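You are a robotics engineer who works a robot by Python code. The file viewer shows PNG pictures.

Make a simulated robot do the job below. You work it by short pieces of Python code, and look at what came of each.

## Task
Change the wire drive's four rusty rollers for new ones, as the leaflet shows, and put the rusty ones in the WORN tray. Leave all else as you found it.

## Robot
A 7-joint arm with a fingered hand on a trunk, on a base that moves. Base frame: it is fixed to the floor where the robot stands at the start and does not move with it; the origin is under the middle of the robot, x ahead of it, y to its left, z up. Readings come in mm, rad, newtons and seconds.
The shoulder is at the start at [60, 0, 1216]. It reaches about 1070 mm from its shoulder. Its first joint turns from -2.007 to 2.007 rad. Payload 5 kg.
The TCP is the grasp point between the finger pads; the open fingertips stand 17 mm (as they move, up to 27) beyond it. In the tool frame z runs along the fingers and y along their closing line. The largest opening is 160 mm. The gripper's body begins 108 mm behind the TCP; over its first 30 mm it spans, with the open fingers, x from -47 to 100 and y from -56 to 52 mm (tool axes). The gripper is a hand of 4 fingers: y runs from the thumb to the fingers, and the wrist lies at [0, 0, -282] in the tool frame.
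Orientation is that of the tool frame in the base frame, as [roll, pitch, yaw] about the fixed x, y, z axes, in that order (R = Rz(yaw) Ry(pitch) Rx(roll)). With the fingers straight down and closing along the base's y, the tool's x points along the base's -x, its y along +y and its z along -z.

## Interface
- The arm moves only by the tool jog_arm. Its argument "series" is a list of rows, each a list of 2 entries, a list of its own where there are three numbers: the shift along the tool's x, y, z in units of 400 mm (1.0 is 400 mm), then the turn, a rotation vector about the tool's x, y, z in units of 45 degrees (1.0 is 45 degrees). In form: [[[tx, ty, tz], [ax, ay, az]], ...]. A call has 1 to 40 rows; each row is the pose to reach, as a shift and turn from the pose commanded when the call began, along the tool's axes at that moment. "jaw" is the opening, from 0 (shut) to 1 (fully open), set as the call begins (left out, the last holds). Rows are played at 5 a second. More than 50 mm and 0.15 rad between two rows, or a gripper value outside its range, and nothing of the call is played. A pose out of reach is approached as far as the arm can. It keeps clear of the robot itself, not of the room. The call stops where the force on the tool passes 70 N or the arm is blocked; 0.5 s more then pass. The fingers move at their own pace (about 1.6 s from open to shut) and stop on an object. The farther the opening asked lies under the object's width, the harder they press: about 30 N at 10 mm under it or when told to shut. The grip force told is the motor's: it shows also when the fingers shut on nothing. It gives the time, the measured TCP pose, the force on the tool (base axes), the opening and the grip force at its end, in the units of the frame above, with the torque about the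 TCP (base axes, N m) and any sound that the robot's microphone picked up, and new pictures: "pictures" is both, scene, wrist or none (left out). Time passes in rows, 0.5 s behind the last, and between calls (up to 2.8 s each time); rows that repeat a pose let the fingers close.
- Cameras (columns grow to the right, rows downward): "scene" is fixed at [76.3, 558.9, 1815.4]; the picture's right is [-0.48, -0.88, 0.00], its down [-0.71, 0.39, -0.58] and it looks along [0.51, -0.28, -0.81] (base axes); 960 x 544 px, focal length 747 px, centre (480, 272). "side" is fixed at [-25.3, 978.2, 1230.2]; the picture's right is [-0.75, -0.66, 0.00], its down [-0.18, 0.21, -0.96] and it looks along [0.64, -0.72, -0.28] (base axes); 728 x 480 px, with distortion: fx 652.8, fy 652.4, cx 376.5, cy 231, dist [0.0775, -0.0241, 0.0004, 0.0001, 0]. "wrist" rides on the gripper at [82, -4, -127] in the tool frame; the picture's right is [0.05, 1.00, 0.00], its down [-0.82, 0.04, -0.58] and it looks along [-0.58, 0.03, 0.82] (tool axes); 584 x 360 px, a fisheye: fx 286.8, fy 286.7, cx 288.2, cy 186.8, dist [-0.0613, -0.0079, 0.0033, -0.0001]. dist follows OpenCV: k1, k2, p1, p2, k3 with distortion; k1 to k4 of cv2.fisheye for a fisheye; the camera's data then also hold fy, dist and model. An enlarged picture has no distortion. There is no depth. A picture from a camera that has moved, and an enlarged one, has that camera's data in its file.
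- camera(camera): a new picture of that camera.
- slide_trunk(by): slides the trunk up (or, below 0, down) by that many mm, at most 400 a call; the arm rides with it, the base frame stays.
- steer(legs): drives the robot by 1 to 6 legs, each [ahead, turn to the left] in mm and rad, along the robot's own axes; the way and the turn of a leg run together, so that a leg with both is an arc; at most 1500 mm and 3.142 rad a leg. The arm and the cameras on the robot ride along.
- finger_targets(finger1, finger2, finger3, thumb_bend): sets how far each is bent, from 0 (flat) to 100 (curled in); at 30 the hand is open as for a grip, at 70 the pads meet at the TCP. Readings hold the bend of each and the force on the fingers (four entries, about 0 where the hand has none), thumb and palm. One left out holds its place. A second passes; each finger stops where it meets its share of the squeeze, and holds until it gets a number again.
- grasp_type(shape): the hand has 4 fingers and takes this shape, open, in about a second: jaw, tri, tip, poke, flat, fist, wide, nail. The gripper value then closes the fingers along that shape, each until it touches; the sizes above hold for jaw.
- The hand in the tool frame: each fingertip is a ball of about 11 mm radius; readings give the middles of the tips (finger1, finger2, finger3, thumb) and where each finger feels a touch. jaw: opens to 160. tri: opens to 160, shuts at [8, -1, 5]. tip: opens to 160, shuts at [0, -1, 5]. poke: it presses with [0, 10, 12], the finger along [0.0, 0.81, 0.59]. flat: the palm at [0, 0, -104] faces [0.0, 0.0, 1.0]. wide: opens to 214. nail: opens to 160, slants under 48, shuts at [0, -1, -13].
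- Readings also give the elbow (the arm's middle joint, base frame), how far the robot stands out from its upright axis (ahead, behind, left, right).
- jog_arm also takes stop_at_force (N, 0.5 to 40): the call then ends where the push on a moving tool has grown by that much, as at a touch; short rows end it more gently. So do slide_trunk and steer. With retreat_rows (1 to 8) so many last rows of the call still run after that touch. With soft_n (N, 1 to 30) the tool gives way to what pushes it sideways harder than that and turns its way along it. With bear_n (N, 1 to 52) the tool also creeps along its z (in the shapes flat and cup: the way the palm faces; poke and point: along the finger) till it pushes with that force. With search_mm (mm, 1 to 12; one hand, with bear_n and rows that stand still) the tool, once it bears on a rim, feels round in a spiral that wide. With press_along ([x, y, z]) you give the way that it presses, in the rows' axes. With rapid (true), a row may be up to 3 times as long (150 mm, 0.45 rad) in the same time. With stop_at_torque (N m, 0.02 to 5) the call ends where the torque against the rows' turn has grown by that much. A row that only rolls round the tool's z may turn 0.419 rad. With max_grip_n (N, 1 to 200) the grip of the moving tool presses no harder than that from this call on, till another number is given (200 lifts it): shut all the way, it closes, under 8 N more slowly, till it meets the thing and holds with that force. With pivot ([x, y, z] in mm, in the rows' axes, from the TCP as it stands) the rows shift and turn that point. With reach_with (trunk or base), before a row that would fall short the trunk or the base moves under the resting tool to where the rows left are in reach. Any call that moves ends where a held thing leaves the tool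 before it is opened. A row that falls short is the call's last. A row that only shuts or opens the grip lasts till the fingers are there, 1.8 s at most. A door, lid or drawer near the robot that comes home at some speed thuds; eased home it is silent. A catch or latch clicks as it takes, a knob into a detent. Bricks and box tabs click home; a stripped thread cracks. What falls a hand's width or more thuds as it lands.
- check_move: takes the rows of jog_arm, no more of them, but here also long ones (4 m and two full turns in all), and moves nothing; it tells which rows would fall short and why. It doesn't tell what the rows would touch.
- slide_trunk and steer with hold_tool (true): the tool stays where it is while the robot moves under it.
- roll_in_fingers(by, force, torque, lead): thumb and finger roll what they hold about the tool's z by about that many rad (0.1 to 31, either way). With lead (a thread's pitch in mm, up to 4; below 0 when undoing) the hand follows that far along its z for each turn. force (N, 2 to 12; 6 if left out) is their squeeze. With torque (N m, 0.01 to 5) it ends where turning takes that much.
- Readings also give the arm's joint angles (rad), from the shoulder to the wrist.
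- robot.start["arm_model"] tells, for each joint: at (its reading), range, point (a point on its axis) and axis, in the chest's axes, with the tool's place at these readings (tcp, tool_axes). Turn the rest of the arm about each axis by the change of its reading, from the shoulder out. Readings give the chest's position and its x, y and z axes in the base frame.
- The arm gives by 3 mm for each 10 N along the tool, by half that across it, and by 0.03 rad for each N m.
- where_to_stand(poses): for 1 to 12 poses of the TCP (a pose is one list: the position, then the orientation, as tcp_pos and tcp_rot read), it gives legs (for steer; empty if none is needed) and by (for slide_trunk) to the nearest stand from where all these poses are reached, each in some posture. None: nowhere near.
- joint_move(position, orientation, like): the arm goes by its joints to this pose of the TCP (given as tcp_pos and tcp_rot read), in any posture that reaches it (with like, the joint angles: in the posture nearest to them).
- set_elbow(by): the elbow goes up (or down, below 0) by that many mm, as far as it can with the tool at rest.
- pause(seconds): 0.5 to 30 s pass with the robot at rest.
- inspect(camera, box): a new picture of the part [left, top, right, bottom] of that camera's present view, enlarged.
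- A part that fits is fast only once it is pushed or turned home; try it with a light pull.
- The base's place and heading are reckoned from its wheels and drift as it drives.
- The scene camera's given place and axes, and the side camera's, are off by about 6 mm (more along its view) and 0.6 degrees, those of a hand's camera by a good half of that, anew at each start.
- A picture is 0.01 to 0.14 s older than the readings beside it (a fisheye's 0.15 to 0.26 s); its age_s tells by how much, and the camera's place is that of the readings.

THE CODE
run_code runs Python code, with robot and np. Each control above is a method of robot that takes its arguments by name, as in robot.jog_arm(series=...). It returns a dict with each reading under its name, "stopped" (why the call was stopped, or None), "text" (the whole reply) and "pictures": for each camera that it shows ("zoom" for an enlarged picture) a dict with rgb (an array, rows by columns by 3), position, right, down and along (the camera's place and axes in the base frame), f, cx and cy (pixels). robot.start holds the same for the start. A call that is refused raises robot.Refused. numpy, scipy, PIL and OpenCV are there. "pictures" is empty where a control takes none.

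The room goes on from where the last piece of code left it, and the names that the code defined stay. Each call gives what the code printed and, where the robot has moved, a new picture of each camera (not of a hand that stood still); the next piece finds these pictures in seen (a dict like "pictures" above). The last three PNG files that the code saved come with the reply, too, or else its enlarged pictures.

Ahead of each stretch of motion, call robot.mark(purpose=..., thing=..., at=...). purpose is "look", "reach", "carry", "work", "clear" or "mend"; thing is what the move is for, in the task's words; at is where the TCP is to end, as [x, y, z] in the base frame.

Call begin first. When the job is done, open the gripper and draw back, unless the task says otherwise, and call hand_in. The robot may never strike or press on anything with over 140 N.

Request:
begin()

```text
The code runs in /workdir/runs/start0.
time_s: 0.0
tcp_pos: [475.5, -266.5, 1147.1]
tcp_rot: [3.141, 0.0, -3.142]
contact_force: [0.2, 0.1, 0.2]
ft_torque: [0.0, -0.02, 0.03]
width: 160.1
gripper_force: 0.1
shape: jaw
bend: [30.0, 30.0, 30.0, 30.0]
finger forces: [0.0, 0.1, 0.0, 0.0, 0.0, 0.0]
fingertips: [[30.0, 90.7, 6.7], [0.4, 89.9, 6.6], [-29.9, 90.7, 7.1], [-0.6, -91.6, 3.6]]
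joint angles: [0.466, 0.239, -0.119, 1.834, -0.318, 1.26, -2.517]
elbow: [178.0, -62.9, 1582.3]
trunk travel left (down, up): [-825.0, 165.0]
robot x, y, heading: [0.1, -1.6, -0.001]
stands out: [542.0, 302.0, 345.0, 374.0]
chest position: [0.6, 0.4, 1217.0]
chest axes: [[1.0, 0.0, 0.0], [0.0, 1.0, 0.0], [0.0, 0.0, 1.0]]
at 0 s; pictures: scene, wrist, side
```

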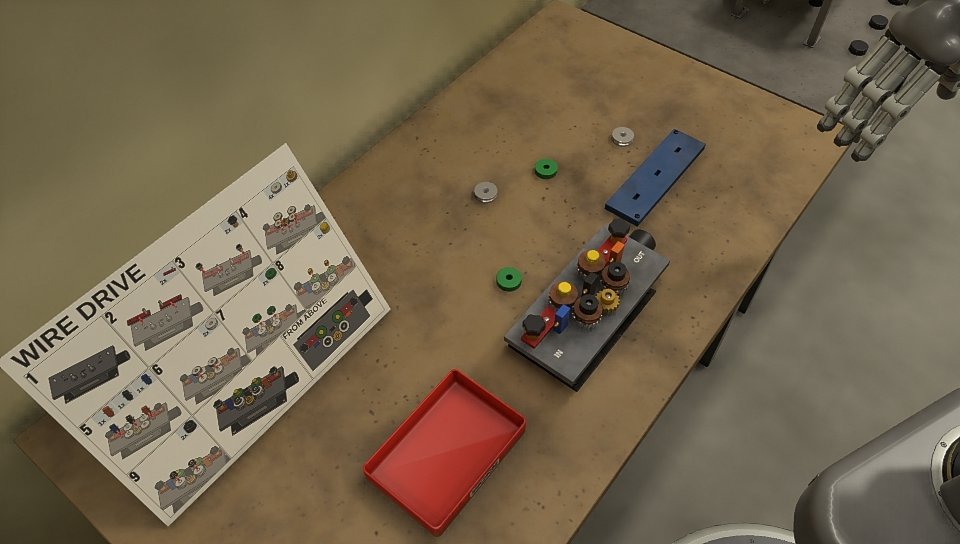

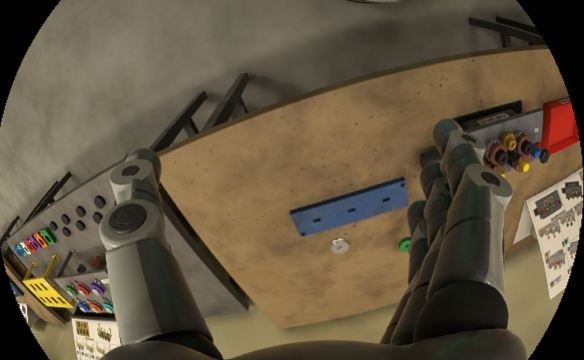

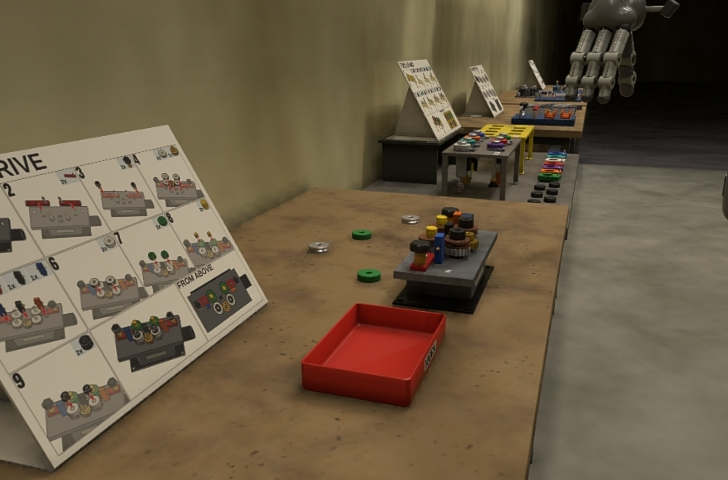

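```python
from PIL import Image
import cv2, json
print({k:(v if k not in('pictures',) else None) for k,v in robot.start.items()})
def save(p,name):
    Image.fromarray(np.asarray(p['rgb']).astype(np.uint8)).save(name)
r=robot.inspect(camera='scene',box=[0,130,400,530]); save(r['pictures']['zoom'],'a.png'); print({k:v for k,v in r['pictures']['zoom'].items() if k!='rgb'}, r['pictures']['zoom']['rgb'].shape)
r=robot.inspect(camera='scene',box=[490,205,690,395]); save(r['pictures']['zoom'],'b.png')
r=robot.inspect(camera='side',box=[380,190,510,320]); save(r['pictures']['zoom'],'c.png')
```

```text
{'stopped': None, 'text': 'time_s: 0.0\ntcp_pos: [475.5, -266.5, 1147.1]\ntcp_rot: [3.141, 0.0, -3.142]\ncontact_force: [0.2, 0.1, 0.2]\nft_torque: [0.0, -0.02, 0.03]\nwidth: 160.1\ngripper_force: 0.1\nshape: jaw\nbend: [30.0, 30.0, 30.0, 30.0]\nfinger forces: [0.0, 0.1, 0.0, 0.0, 0.0, 0.0]\nfingertips: [[30.0, 90.7, 6.7], [0.4, 89.9, 6.6], [-29.9, 90.7, 7.1], [-0.6, -91.6, 3.6]]\njoint angles: [0.466, 0.239, -0.119, 1.834, -0.318, 1.26, -2.517]\nelbow: [178.0, -62.9, 1582.3]\ntrunk travel left (down, up): [-825.0, 165.0]\nrobot x, y, heading: [0.1, -1.6, -0.001]\nstands out: [542.0, 302.0, 345.0, 374.0]\nchest position: [0.6, 0.4, 1217.0]\nchest axes: [[1.0, 0.0, 0.0], [0.0, 1.0, 0.0], [0.0, 0.0, 1.0]]', 'time_s': 0.0, 'tcp_pos': [475.5, -266.5, 1147.1], 'tcp_rot': [3.141, 0.0, -3.142], 'contact_force': [0.2, 0.1, 0.2], 'ft_torque': [0.0, -0.02, 0.03], 'width': 160.1, 'gripper_force': 0.1, 'shape': 'jaw', 'bend': [30.0, 30.0, 30.0, 30.0], 'finger forces': [0.0, 0.1, 0.0, 0.0, 0.0, 0.0], 'fingertips': [[30.0, 90.7, 6.7], [0.4, 89.9, 6.6], [-29.9, 90.7, 7.1], [-0.6, -91.6, 3.6]], 'joint angles': [0.466, 0.239, -0.119, 1.834, -0.318, 1.26, -2.517], 'elbow': [178.0, -62.9, 1582.3],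 'trunk travel left (down, up)': [-825.0, 165.0], 'robot x, y, heading': [0.1, -1.6, -0.001], 'stands out': [542.0, 302.0, 345.0, 374.0], 'chest position': [0.6, 0.4, 1217.0], 'chest axes': [[1.0, 0.0, 0.0], [0.0, 1.0, 0.0], [0.0, 0.0, 1.0]], 'pictures': None, 'arm_model': {'at': [0.46583, 0.23894, -0.11938, 1.83347, -0.31782, 1.26013, -2.51764], 'range': [[-1.95477, 1.95477], [-0.31416, 2.70526], [-2.56563, 2.56563], [0.03491, 2.56563], [-2.86234, 2.86234], [-2.86234, 2.86234], [-3.00197, 3.00197]], 'point': [[60.0, 0.0, -99.9], [60.0, 0.0, 0.1], [84.5, -12.3, 112.8], [173.7, -62.4, 366.7], [281.4, -134.1, 341.1], [475.4, -266.1, 213.0], [475.4, -266.1, 143.0]], 'axis': [[0.0, 0.0, -1.0], [0.4492, 0.8934, 0.0], [0.2114, -0.1063, 0.9716], [0.5494, 0.8351, -0.0282], [0.7257, -0.4936, -0.4792], [0.7028, 0.5057, -0.5003], [0.0, -0.0002, -1.0]], 'slides': [False, False, False, False, False, False, False], 'tcp': [475.4, -266.2, -68.8], 'tool_axes': [[-1.0, 0.0001, 0.0], [0.0001, 1.0, -0.0002], [0.0, -0.0002, -1.0]]}}
{'position': array([  76.3,  558.9, 1815.4]), 'right': array([-0.4753, -0.8798,  0.    ]), 'down': array([-0.7148,  0.3861, -0.5831]), 'along': array([ 0.513 , -0.2771, -0.8124]), 'f': 1016.3, 'cx': 652.8, 'cy': 193.1, 'age_s': 0.034} (544, 960, 3)
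at 0 s; pictures: a.png, b.png, c.png
```

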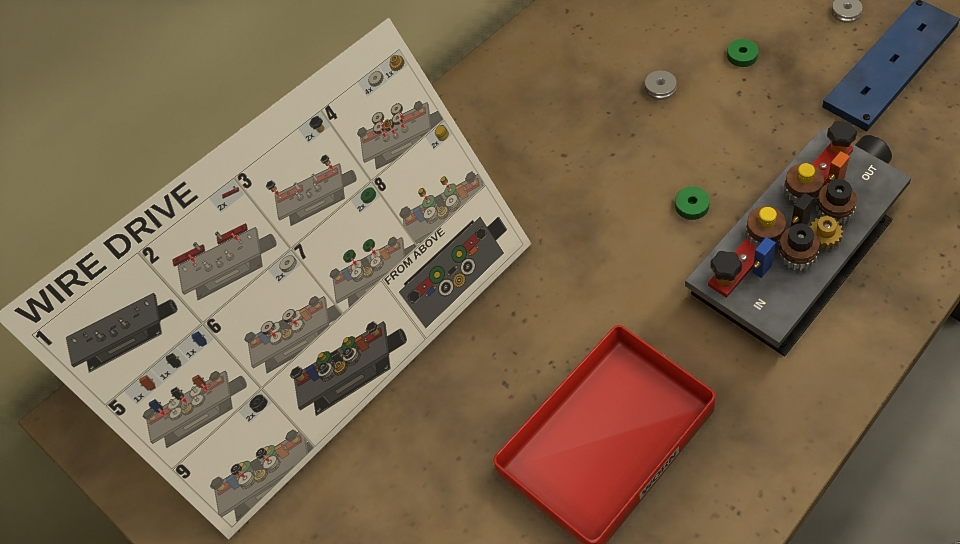

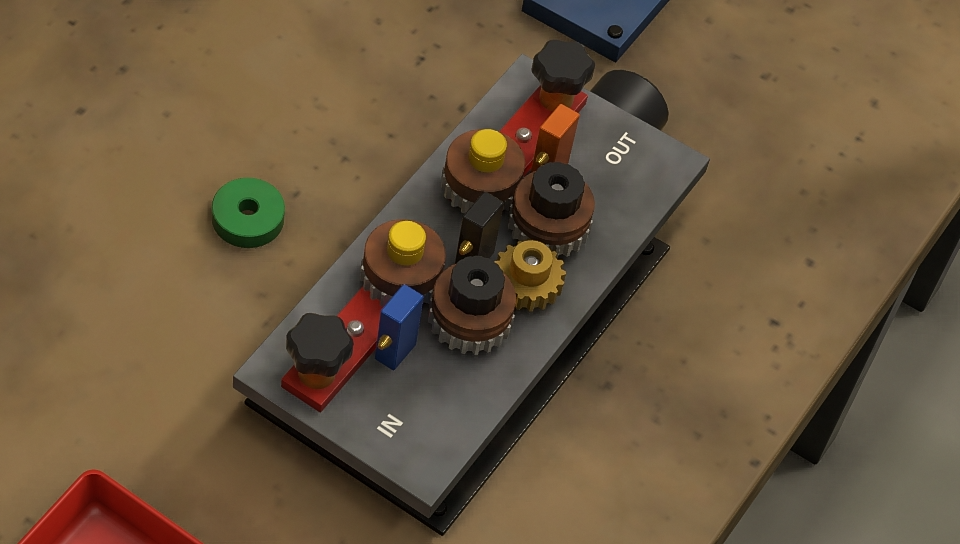

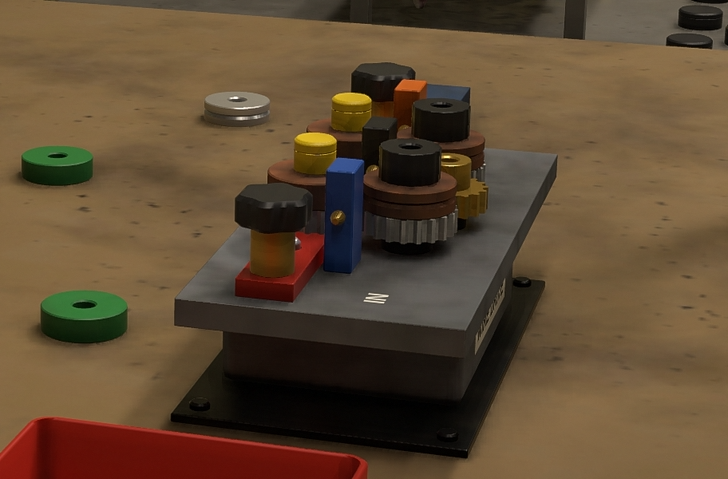

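```python
def zoom(cam,box,name=None):
    p=robot.inspect(camera=cam,box=box)['pictures']['zoom']
    if name: save(p,name)
    return p
def ray(p,u,v):
    d=np.array(p['along'])+np.array(p['right'])*(u-p['cx'])/p['f']+np.array(p['down'])*(v-p['cy'])/p.get('fy',p['f'])
    return d/np.linalg.norm(d)
# rectify leaflet from tiles
S=robot.start['pictures']['scene']
src=np.float32([[0,358],[287,143],[391,310],[169,526]])
W,H=2400,1700
dst=np.float32([[0,0],[W,0],[W,H],[0,H]])
Hm=cv2.getPerspectiveTransform(src,dst)
out=np.zeros((H,W,3),np.uint8)
for x0 in range(0,400,130):
  for y0 in range(135,530,80):
    p=zoom('scene',[x0,y0,x0+160,min(y0+90,544)])
    s=p['f']/S['f']
    A=np.array([[1/s,0,S['cx']-p['cx']/s],[0,1/s,S['cy']-p['cy']/s],[0,0,1]])
    w=cv2.warpPerspective(np.asarray(p['rgb']),Hm@A,(W,H),flags=cv2.INTER_CUBIC)
    m=np.zeros(p['rgb'].shape[:2],np.uint8); m[4:-4,4:-4]=1
    m=cv2.warpPerspective(m,Hm@A,(W,H),flags=cv2.INTER_NEAREST)
    out[m>0]=w[m>0]
Image.fromarray(out).save('leaf.png')
Image.fromarray(out[150:1200,1150:]).save('leaf2.png')
Image.fromarray(out[650:,:1400]).save('leaf3.png')
```

```text
at 0 s; pictures: leaf2.png, leaf3.png
```

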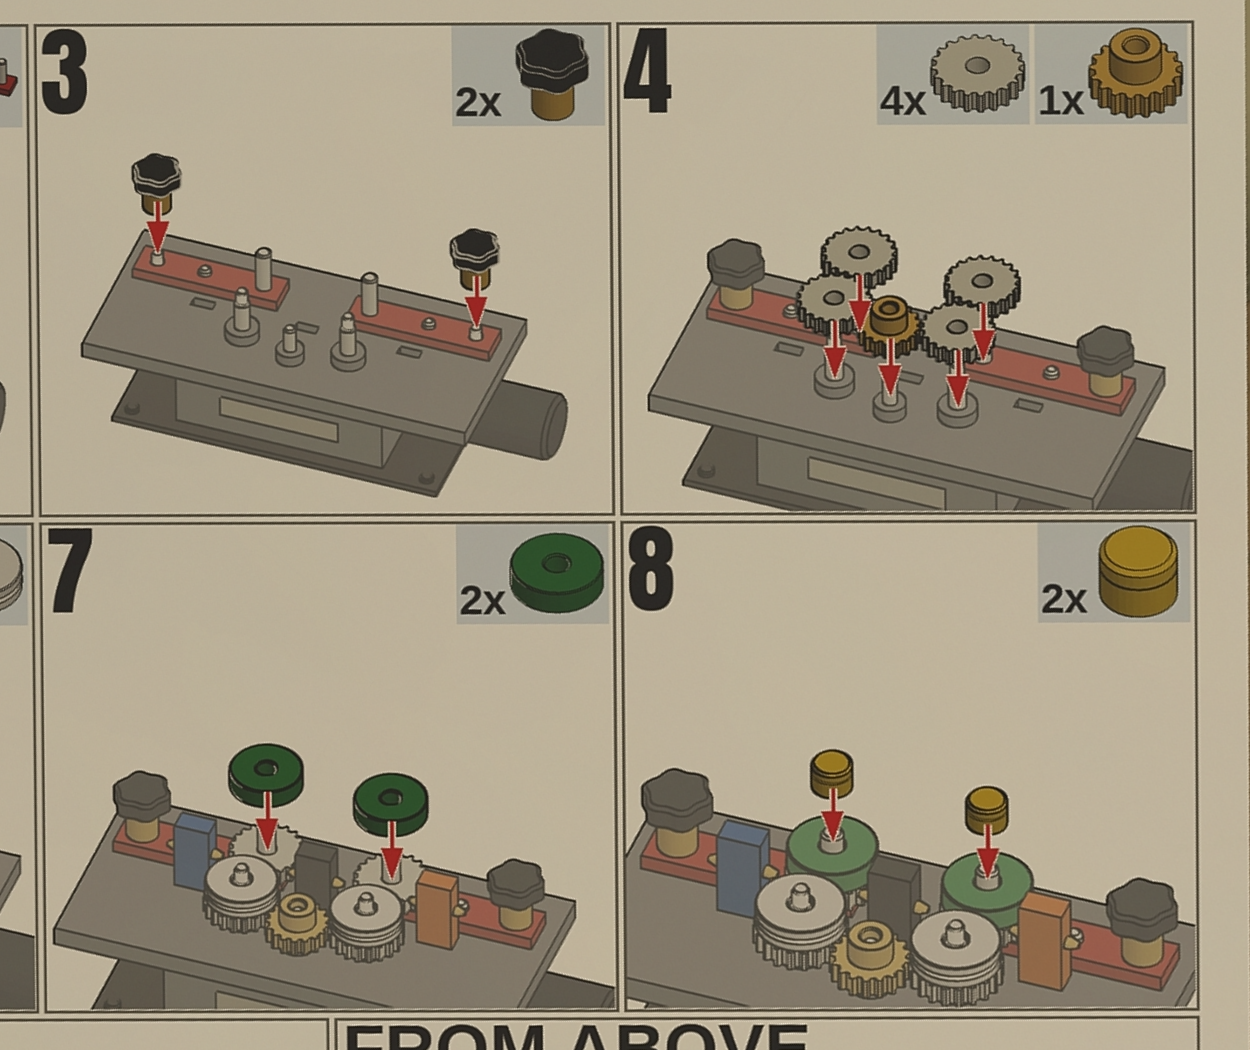

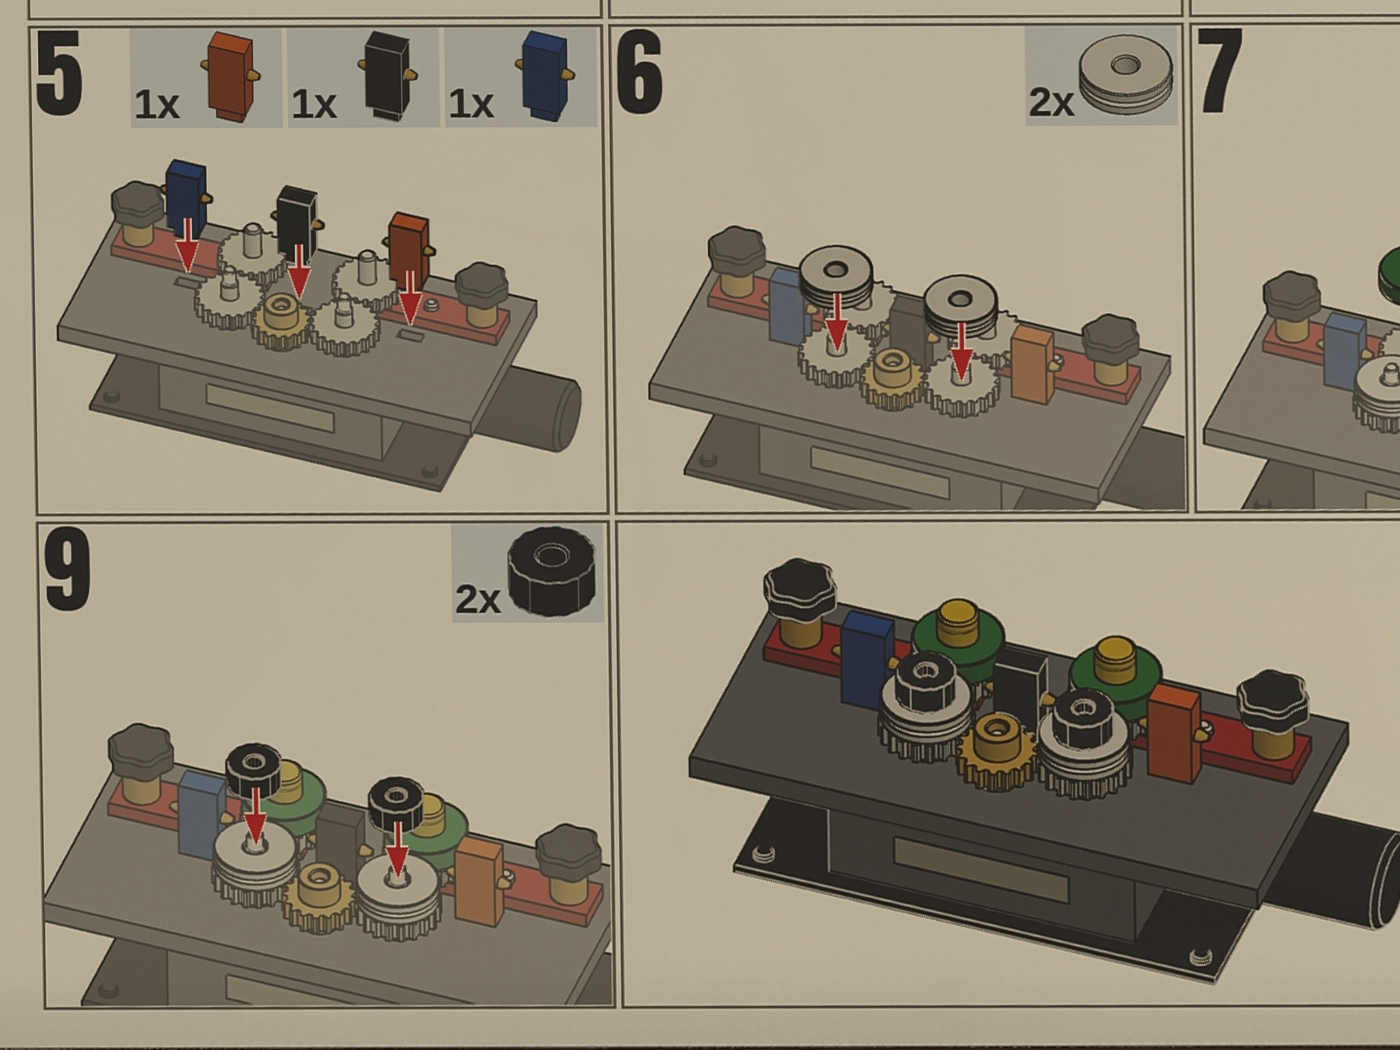

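View /workdir/runs/start0/leaf.png

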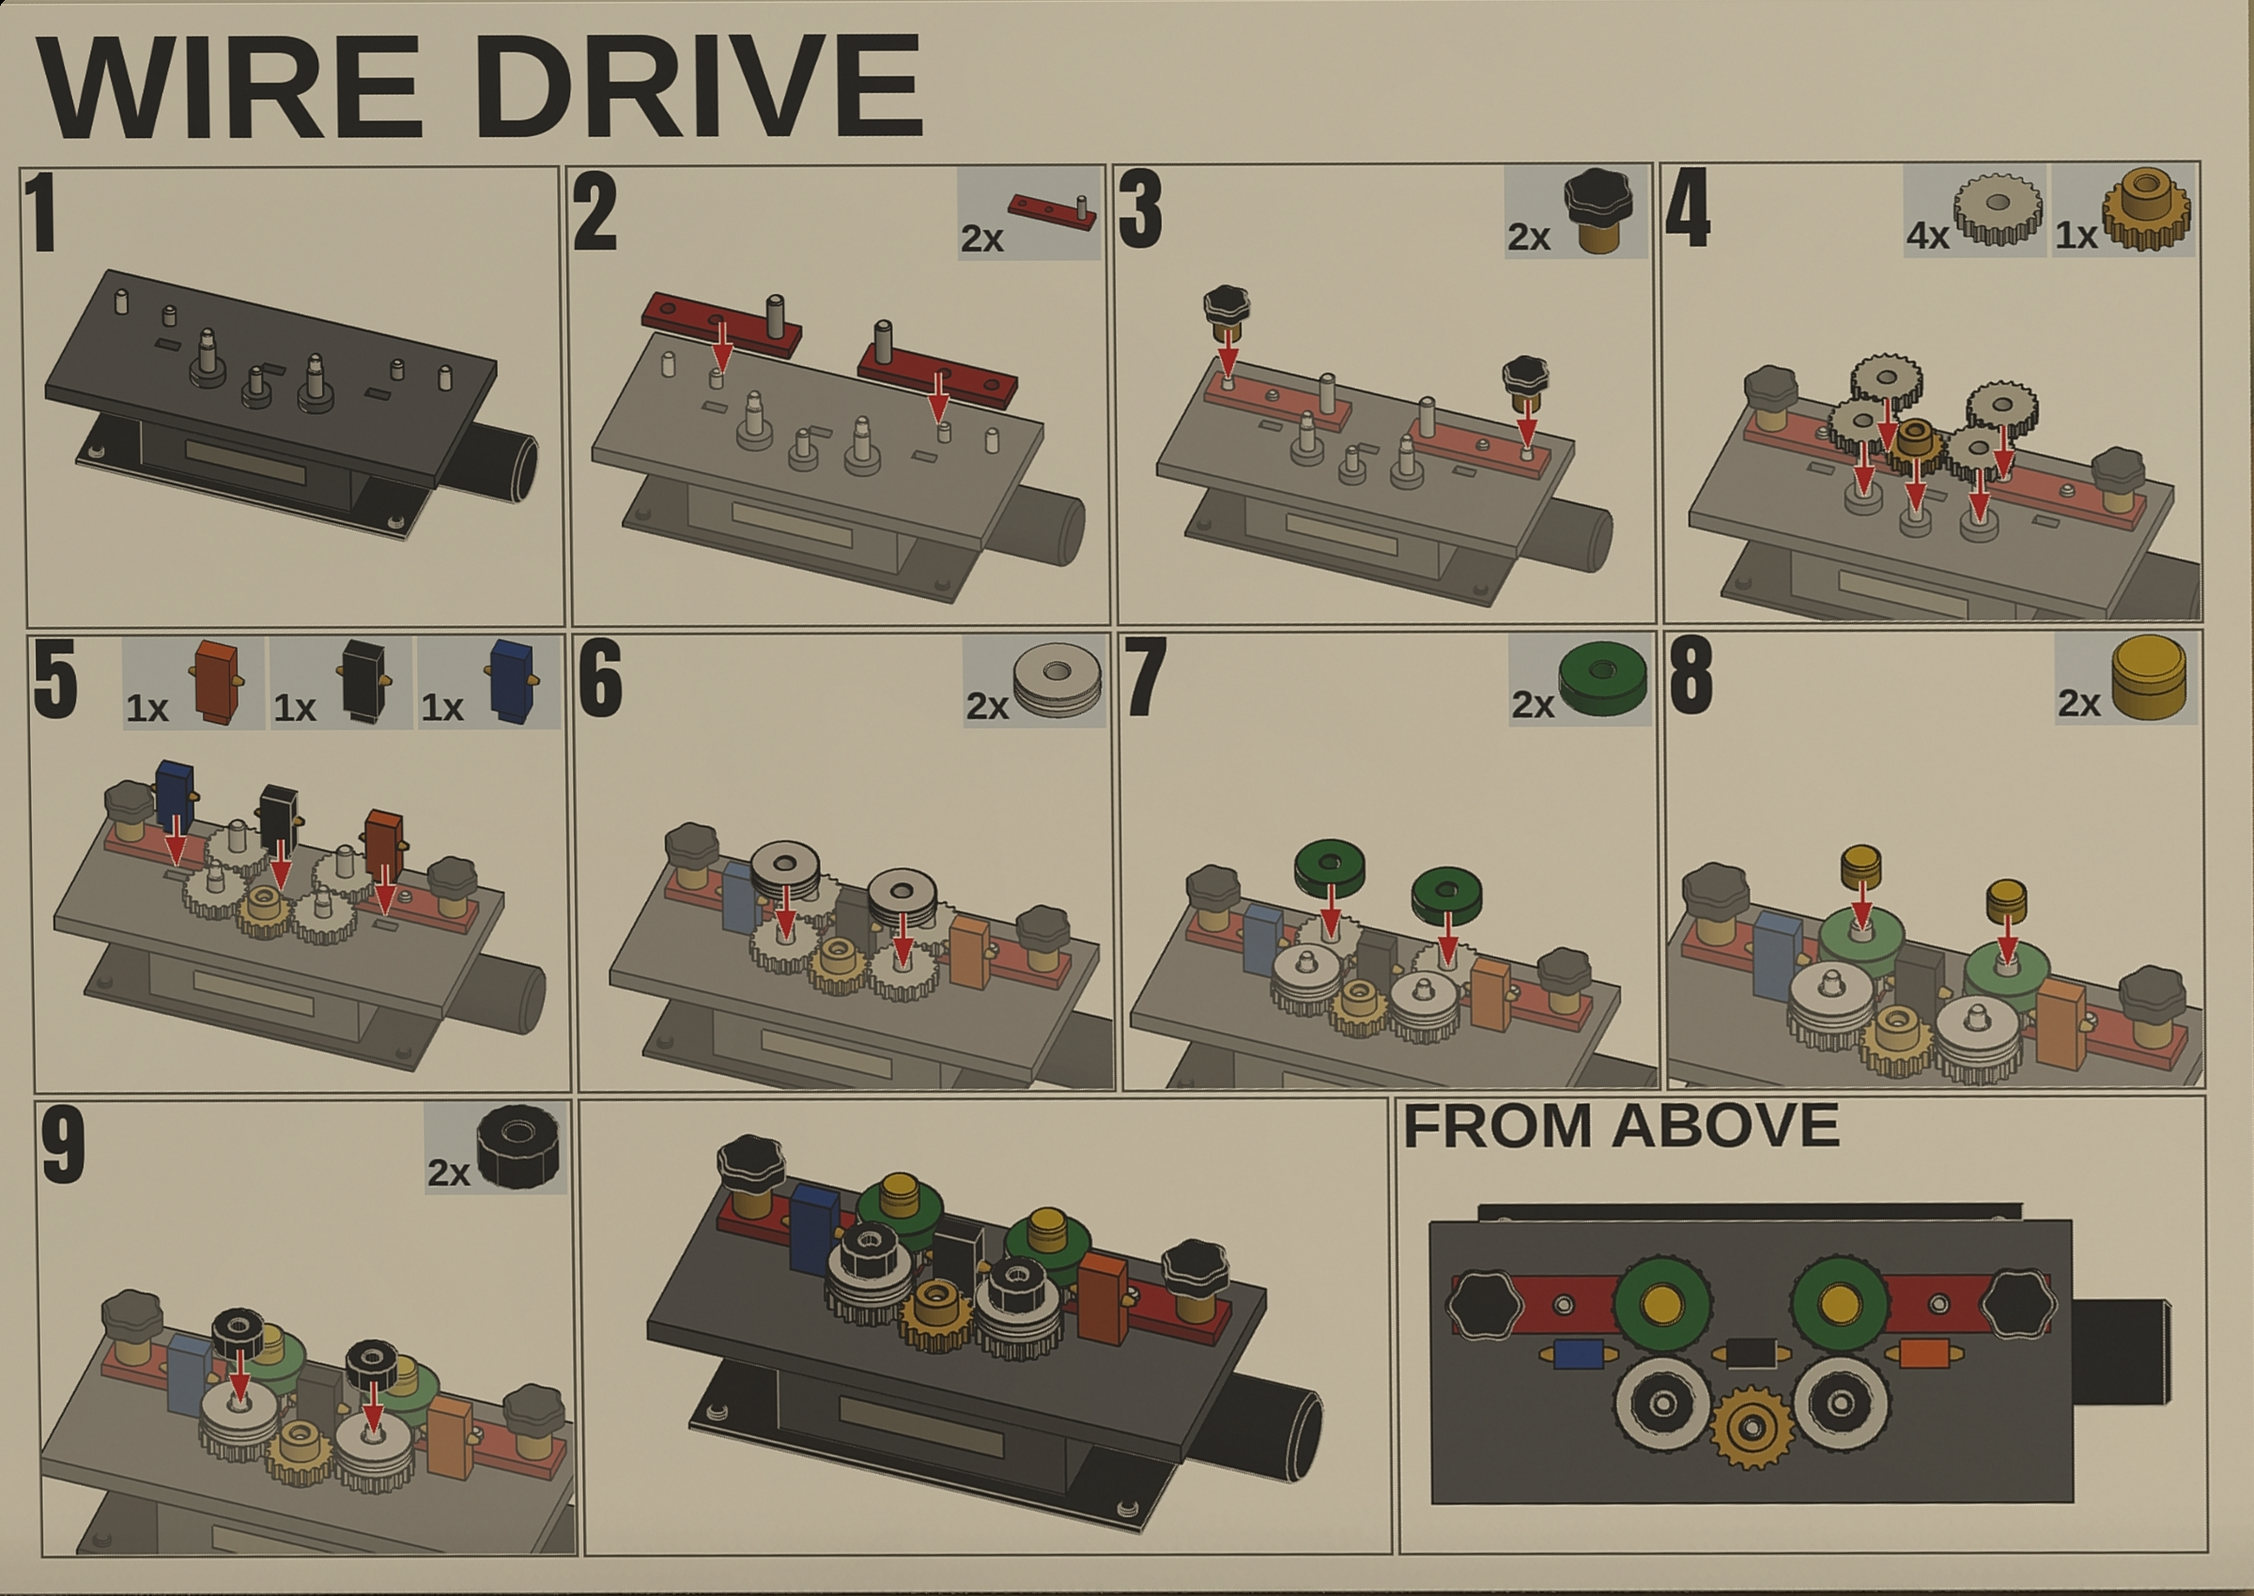

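```python
Z1=zoom('scene',[520,230,680,320],'z1.png')
Z2=zoom('side',[392,196,513,276],'z2.png')
Z3=zoom('wrist',[440,90,584,200],'z3.png')
for p in (Z1,Z2,Z3): print({k:v for k,v in p.items() if k!='rgb'}, p['rgb'].shape)
print({k:v for k,v in robot.start['pictures']['wrist'].items() if k!='rgb'})
print({k:v for k,v in robot.start['pictures']['side'].items() if k!='rgb'})
```

```text
{'position': array([  76.3,  558.9, 1815.4]), 'right': array([-0.4753, -0.8798,  0.    ]), 'down': array([-0.7148,  0.3861, -0.5831]), 'along': array([ 0.513 , -0.2771, -0.8124]), 'f': 4483.9, 'cx': -240.0, 'cy': 254.0, 'age_s': 0.034} (544, 960, 3)
{'position': array([ -25.3,  978.2, 1230.2]), 'right': array([-0.7491, -0.6625,  0.    ]), 'down': array([-0.1827,  0.2066, -0.9612]), 'along': array([ 0.6368, -0.72  , -0.2758]), 'f': 3909.2, 'cx': -89.9, 'cy': 209.5, 'age_s': 0.023} (479, 728, 3)
{'position': array([ 393.6, -270.7, 1274.2]), 'right': array([-5.110e-02,  9.987e-01, -1.000e-04]), 'down': array([0.816 , 0.0419, 0.5766]), 'along': array([ 0.5758,  0.0294, -0.817 ]), 'f': 136.2, 'cx': 291.8, 'cy': 291.8, 'age_s': 0.219} (584, 584, 3)
{'position': array([ 393.6, -270.7, 1274.2]), 'right': array([-5.110e-02,  9.987e-01, -1.000e-04]), 'down': array([0.816 , 0.0419, 0.5766]), 'along': array([ 0.5758,  0.0294, -0.817 ]), 'f': 286.8, 'cx': 288.2, 'cy': 186.8, 'fy': 286.7, 'dist': array([-0.0613, -0.0079,  0.0033, -0.0001]), 'model': 'fisheye', 'age_s': 0.219}
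{'position': array([ -25.3,  978.2, 1230.2]), 'right': array([-0.7491, -0.6625,  0.    ]), 'down': array([-0.1827,  0.2066, -0.9612]), 'along': array([ 0.6368, -0.72  , -0.2758]), 'f': 652.8, 'cx': 376.5, 'cy': 231.0, 'fy': 652.4, 'dist': array([ 0.0775, -0.0241,  0.0004,  0.0001,  0.    ]), 'model': 'radial', 'age_s': 0.023}
at 0 s; pictures: z1.png, z2.png, z3.png
```

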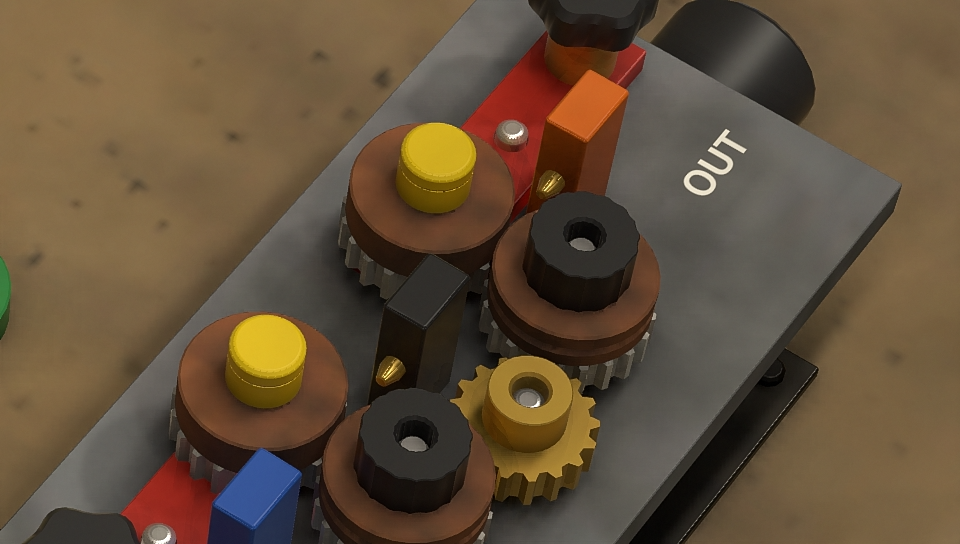

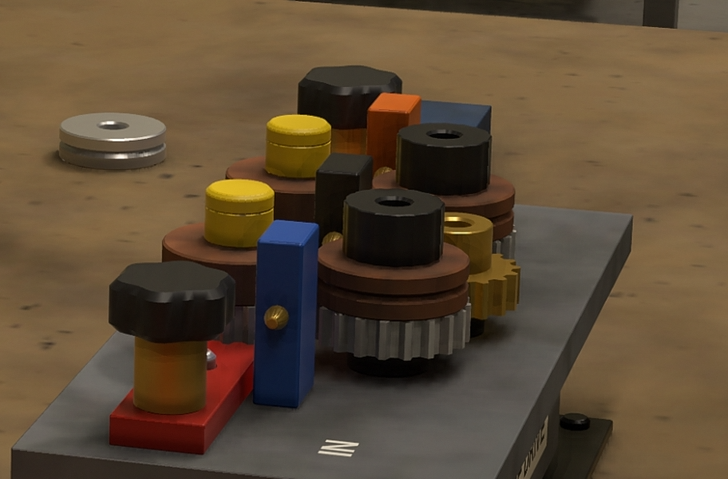

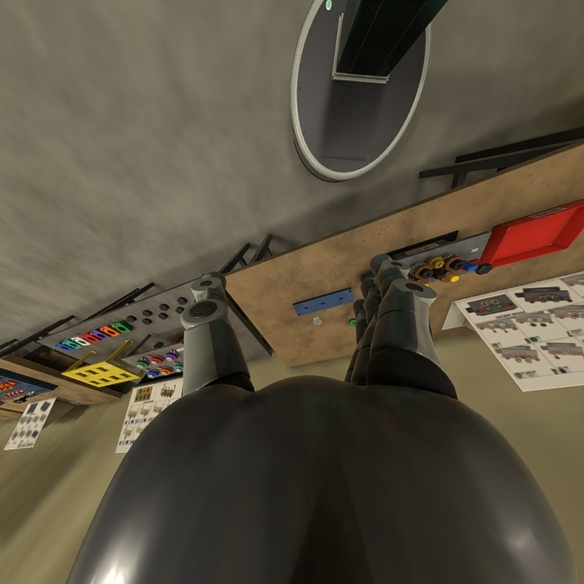

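```python
np.set_printoptions(precision=1,suppress=True,linewidth=150)
def tri(obs):
    A=np.zeros((3,3));b=np.zeros(3)
    for p,u,v in obs:
        d=ray(p,u,v);M=np.eye(3)-np.outer(d,d);A+=M;b+=M@np.array(p['position'])
    x=np.linalg.solve(A,b)
    res=[np.linalg.norm(np.cross(x-np.array(p['position']),ray(p,u,v))) for p,u,v in obs]
    return x,np.array(res)
def onz(p,u,v,z):
    d=ray(p,u,v);o=np.array(p['position']);return o+d*(z-o[2])/d[2]
def proj(p,X):
    d=np.array(X,float)-np.array(p['position'])
    x,y,z=d@p['right'],d@p['down'],d@p['along']
    if p.get('model')=='fisheye':
        r=np.hypot(x,y);t=np.arctan2(r,z);k=p['dist'];td=t*(1+k[0]*t**2+k[1]*t**4+k[2]*t**6+k[3]*t**8)
        return np.array([p['cx']+p['f']*td*x/r,p['cy']+p['fy']*td*y/r])
    return np.array([p['cx']+p['f']*x/z,p['cy']+p['f']*y/z])
pts={'capIN':((267,346),(239,190)),'capOUT':((438,153),(298,125)),'nutIN':((416,431),(394,201)),'nutOUT':((584,234),(445,134)),
'blue':((257,489),(288,234)),'black':((426,292),(343,163)),'orange':((587,105),(394,102)),'brass':((530,388),(459,222)),'cornerOUT':((900,186),(632,214))}
for k,(a,b) in pts.items(): print(k,*tri([(Z1,*a),(Z2,*b)]))
Z4=zoom('scene',[460,115,640,215],'z4.png')
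Z5=zoom('side',[300,200,430,290],'z5.png')
Z6=zoom('scene',[450,240,610,330],'z6.png')
```

```text
capIN [553.3 177.2 950.6] [11.5 11.5]
capOUT [582.5 110.4 949.8] [11.8 11.8]
nutIN [516.6 159.6 950.9] [11.4 11.4]
nutOUT [545.2  93.2 950.6] [11.7 11.7]
blue [520.9 200.1 950. ] [11.3 11.3]
black [549.2 135.7 950.2] [11.8 11.8]
orange [577.9  70.1 949.5] [12. 12.]
brass [521.1 122.1 936.3] [11.2 11.2]
cornerOUT [544.7 -10.  905.4] [12.8 12.8]
at 0 s; pictures: z4.png, z5.png, z6.png
```

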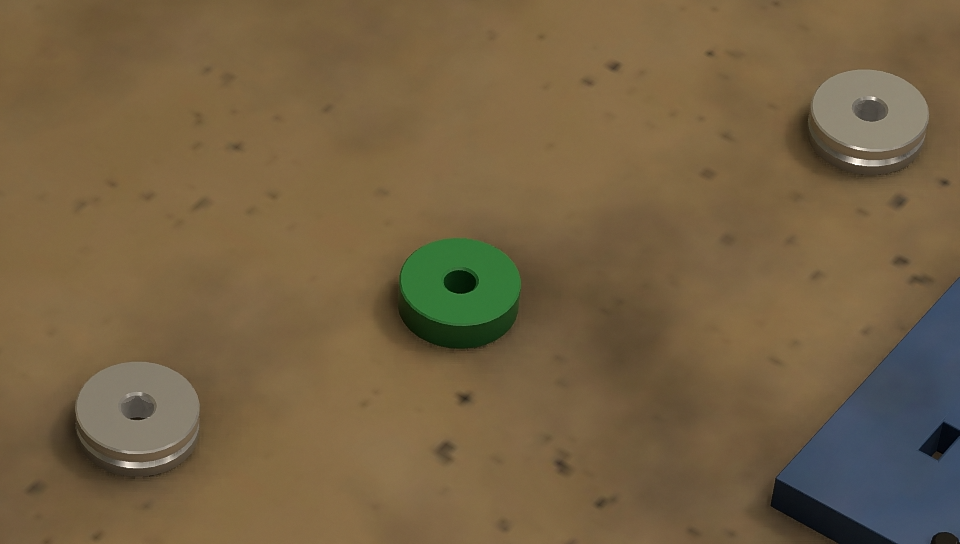

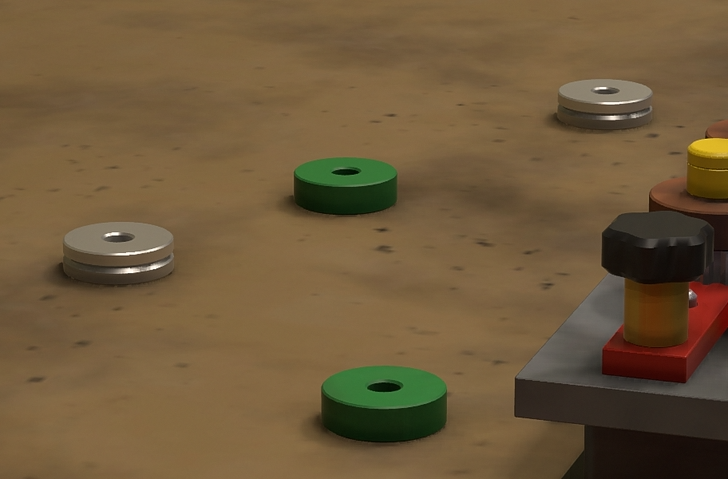

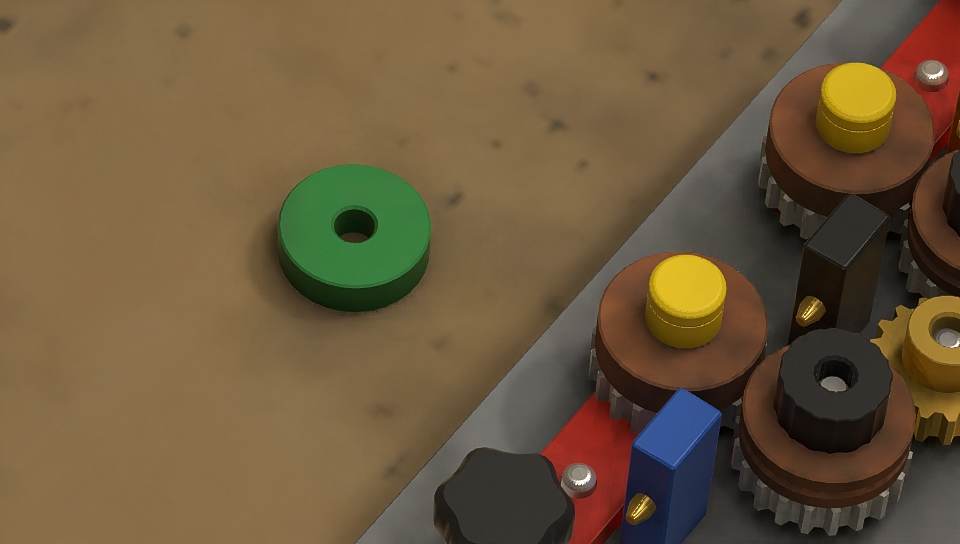

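```python
H1=zoom('scene',[760,0,960,170],'h1.png')
H2=zoom('side',[530,0,700,112],'h2.png')
H3=zoom('wrist',[260,130,440,290],'h3.png')
print({k:v for k,v in H3.items() if k!='rgb'})
from scipy.spatial.transform import Rotation as Rot
st=robot.start
R=Rot.from_euler('xyz',st['tcp_rot']).as_matrix()
for t in st['fingertips']:
    X=np.array(st['tcp_pos'])+R@np.array(t); print(X,proj(H1,X),proj(H2,X),proj(st['pictures']['wrist'],X))
```

```text
{'position': array([ 393.6, -270.7, 1274.2]), 'right': array([-0.1,  1. , -0. ]), 'down': array([0.8, 0. , 0.6]), 'along': array([ 0.6,  0. , -0.8]), 'f': 785.3, 'cx': 81.7, 'cy': 210.7, 'age_s': 0.219}
[ 445.5 -175.8 1140.5] [620.2 479.1] [355.9 402.8] [447.7 133.6]
[ 475.1 -176.6 1140.6] [567.7 431.5] [287.7 398.8] [433.2 176.2]
[ 505.4 -175.8 1140.1] [512.1 386.8] [218.4 396.5] [419.8 213.2]
[ 476.1 -358.1 1143.4] [891.5 280.4] [451.7 370. ] [135.8 167.2]
at 0 s; pictures: h1.png, h2.png, h3.png
```

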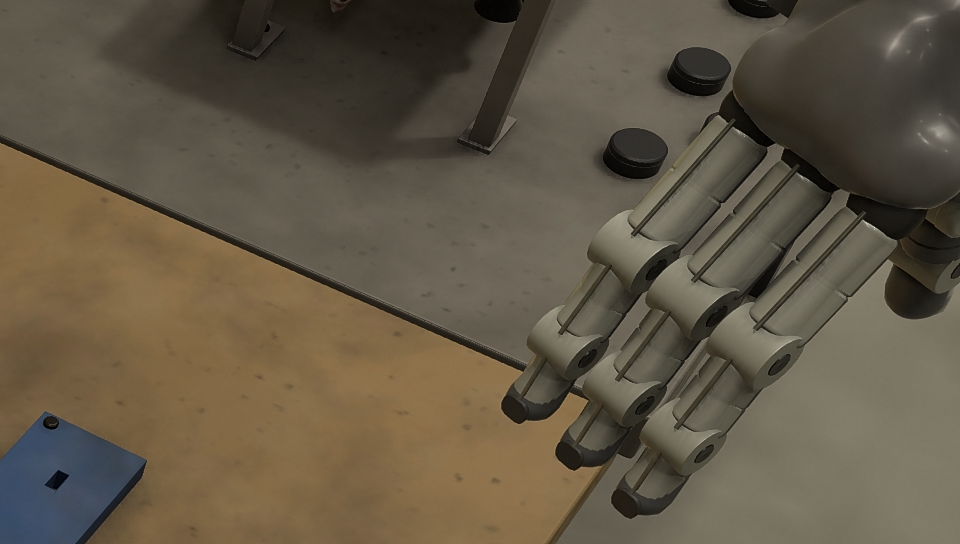

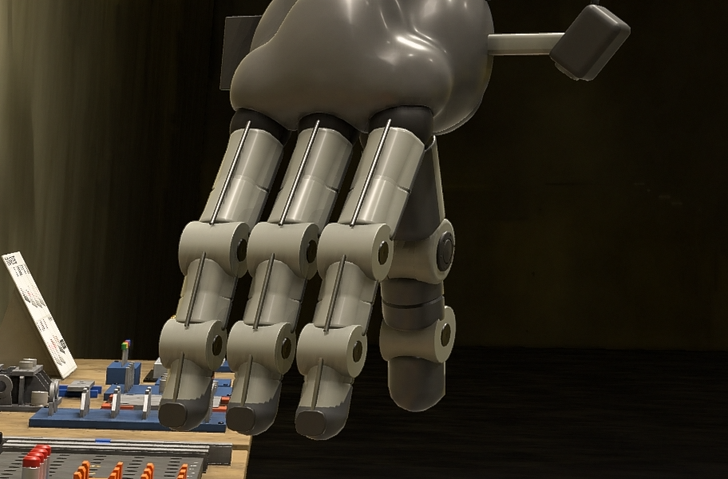

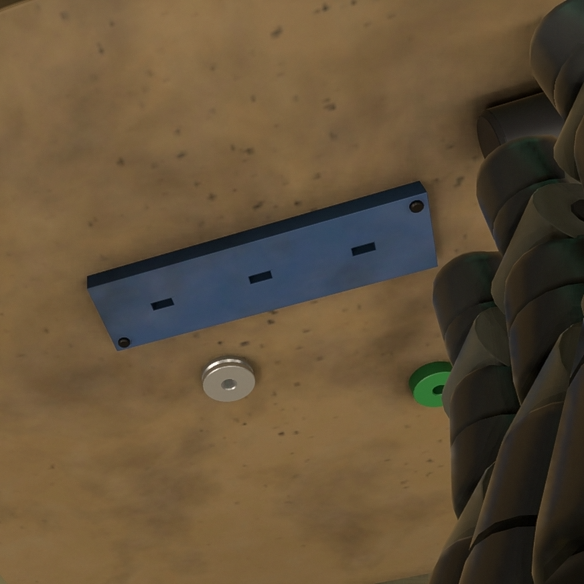

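```python
W0=zoom('wrist',[470,115,545,180],'w0.png')
B1=zoom('scene',[590,120,750,230],'b1.png')
T1=zoom('scene',[340,360,560,544],'t1.png')
```

```text
at 0 s; pictures: w0.png, b1.png, t1.png
```

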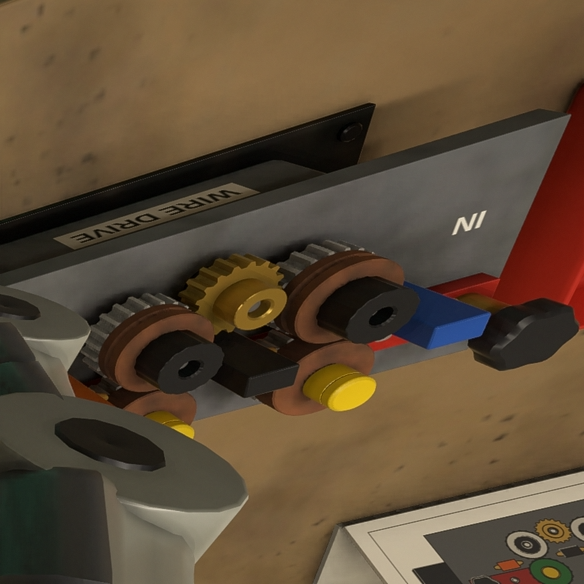

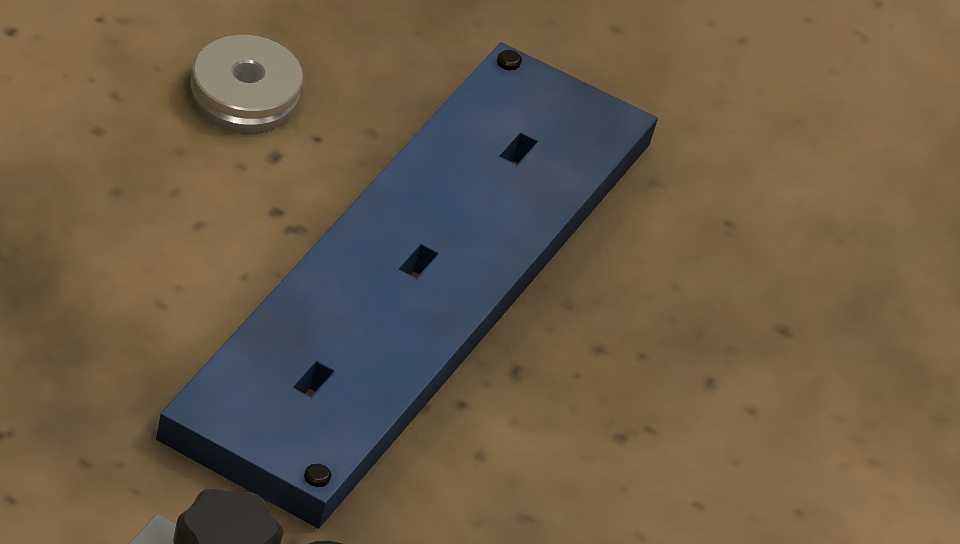

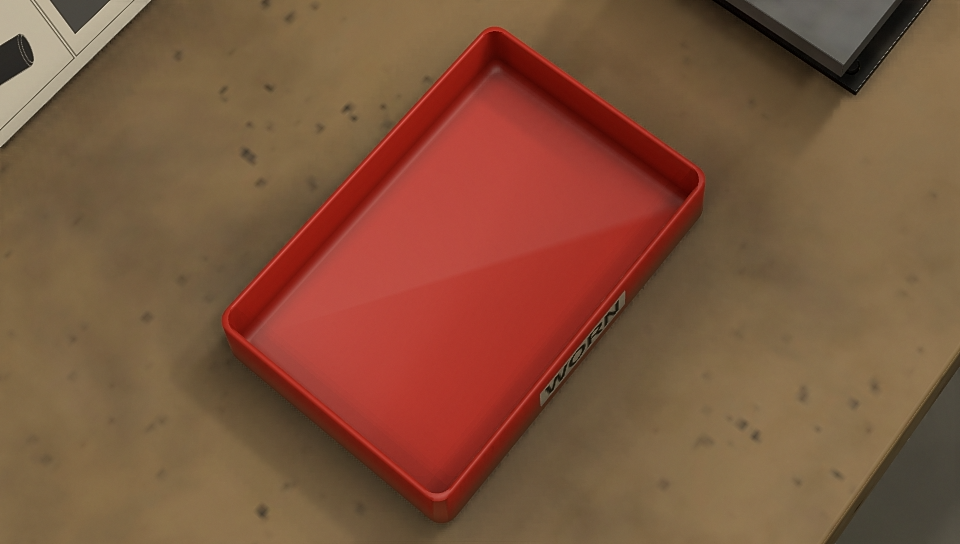

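```python
T2=zoom('side',[285,285,465,415],'t2.png')
D2=zoom('side',[380,200,510,320],'d2.png')
D1=zoom('scene',[490,205,690,395])
H4=zoom('scene',[800,80,960,170],'h4.png')
```

```text
at 0 s; pictures: t2.png, d2.png, h4.png
```

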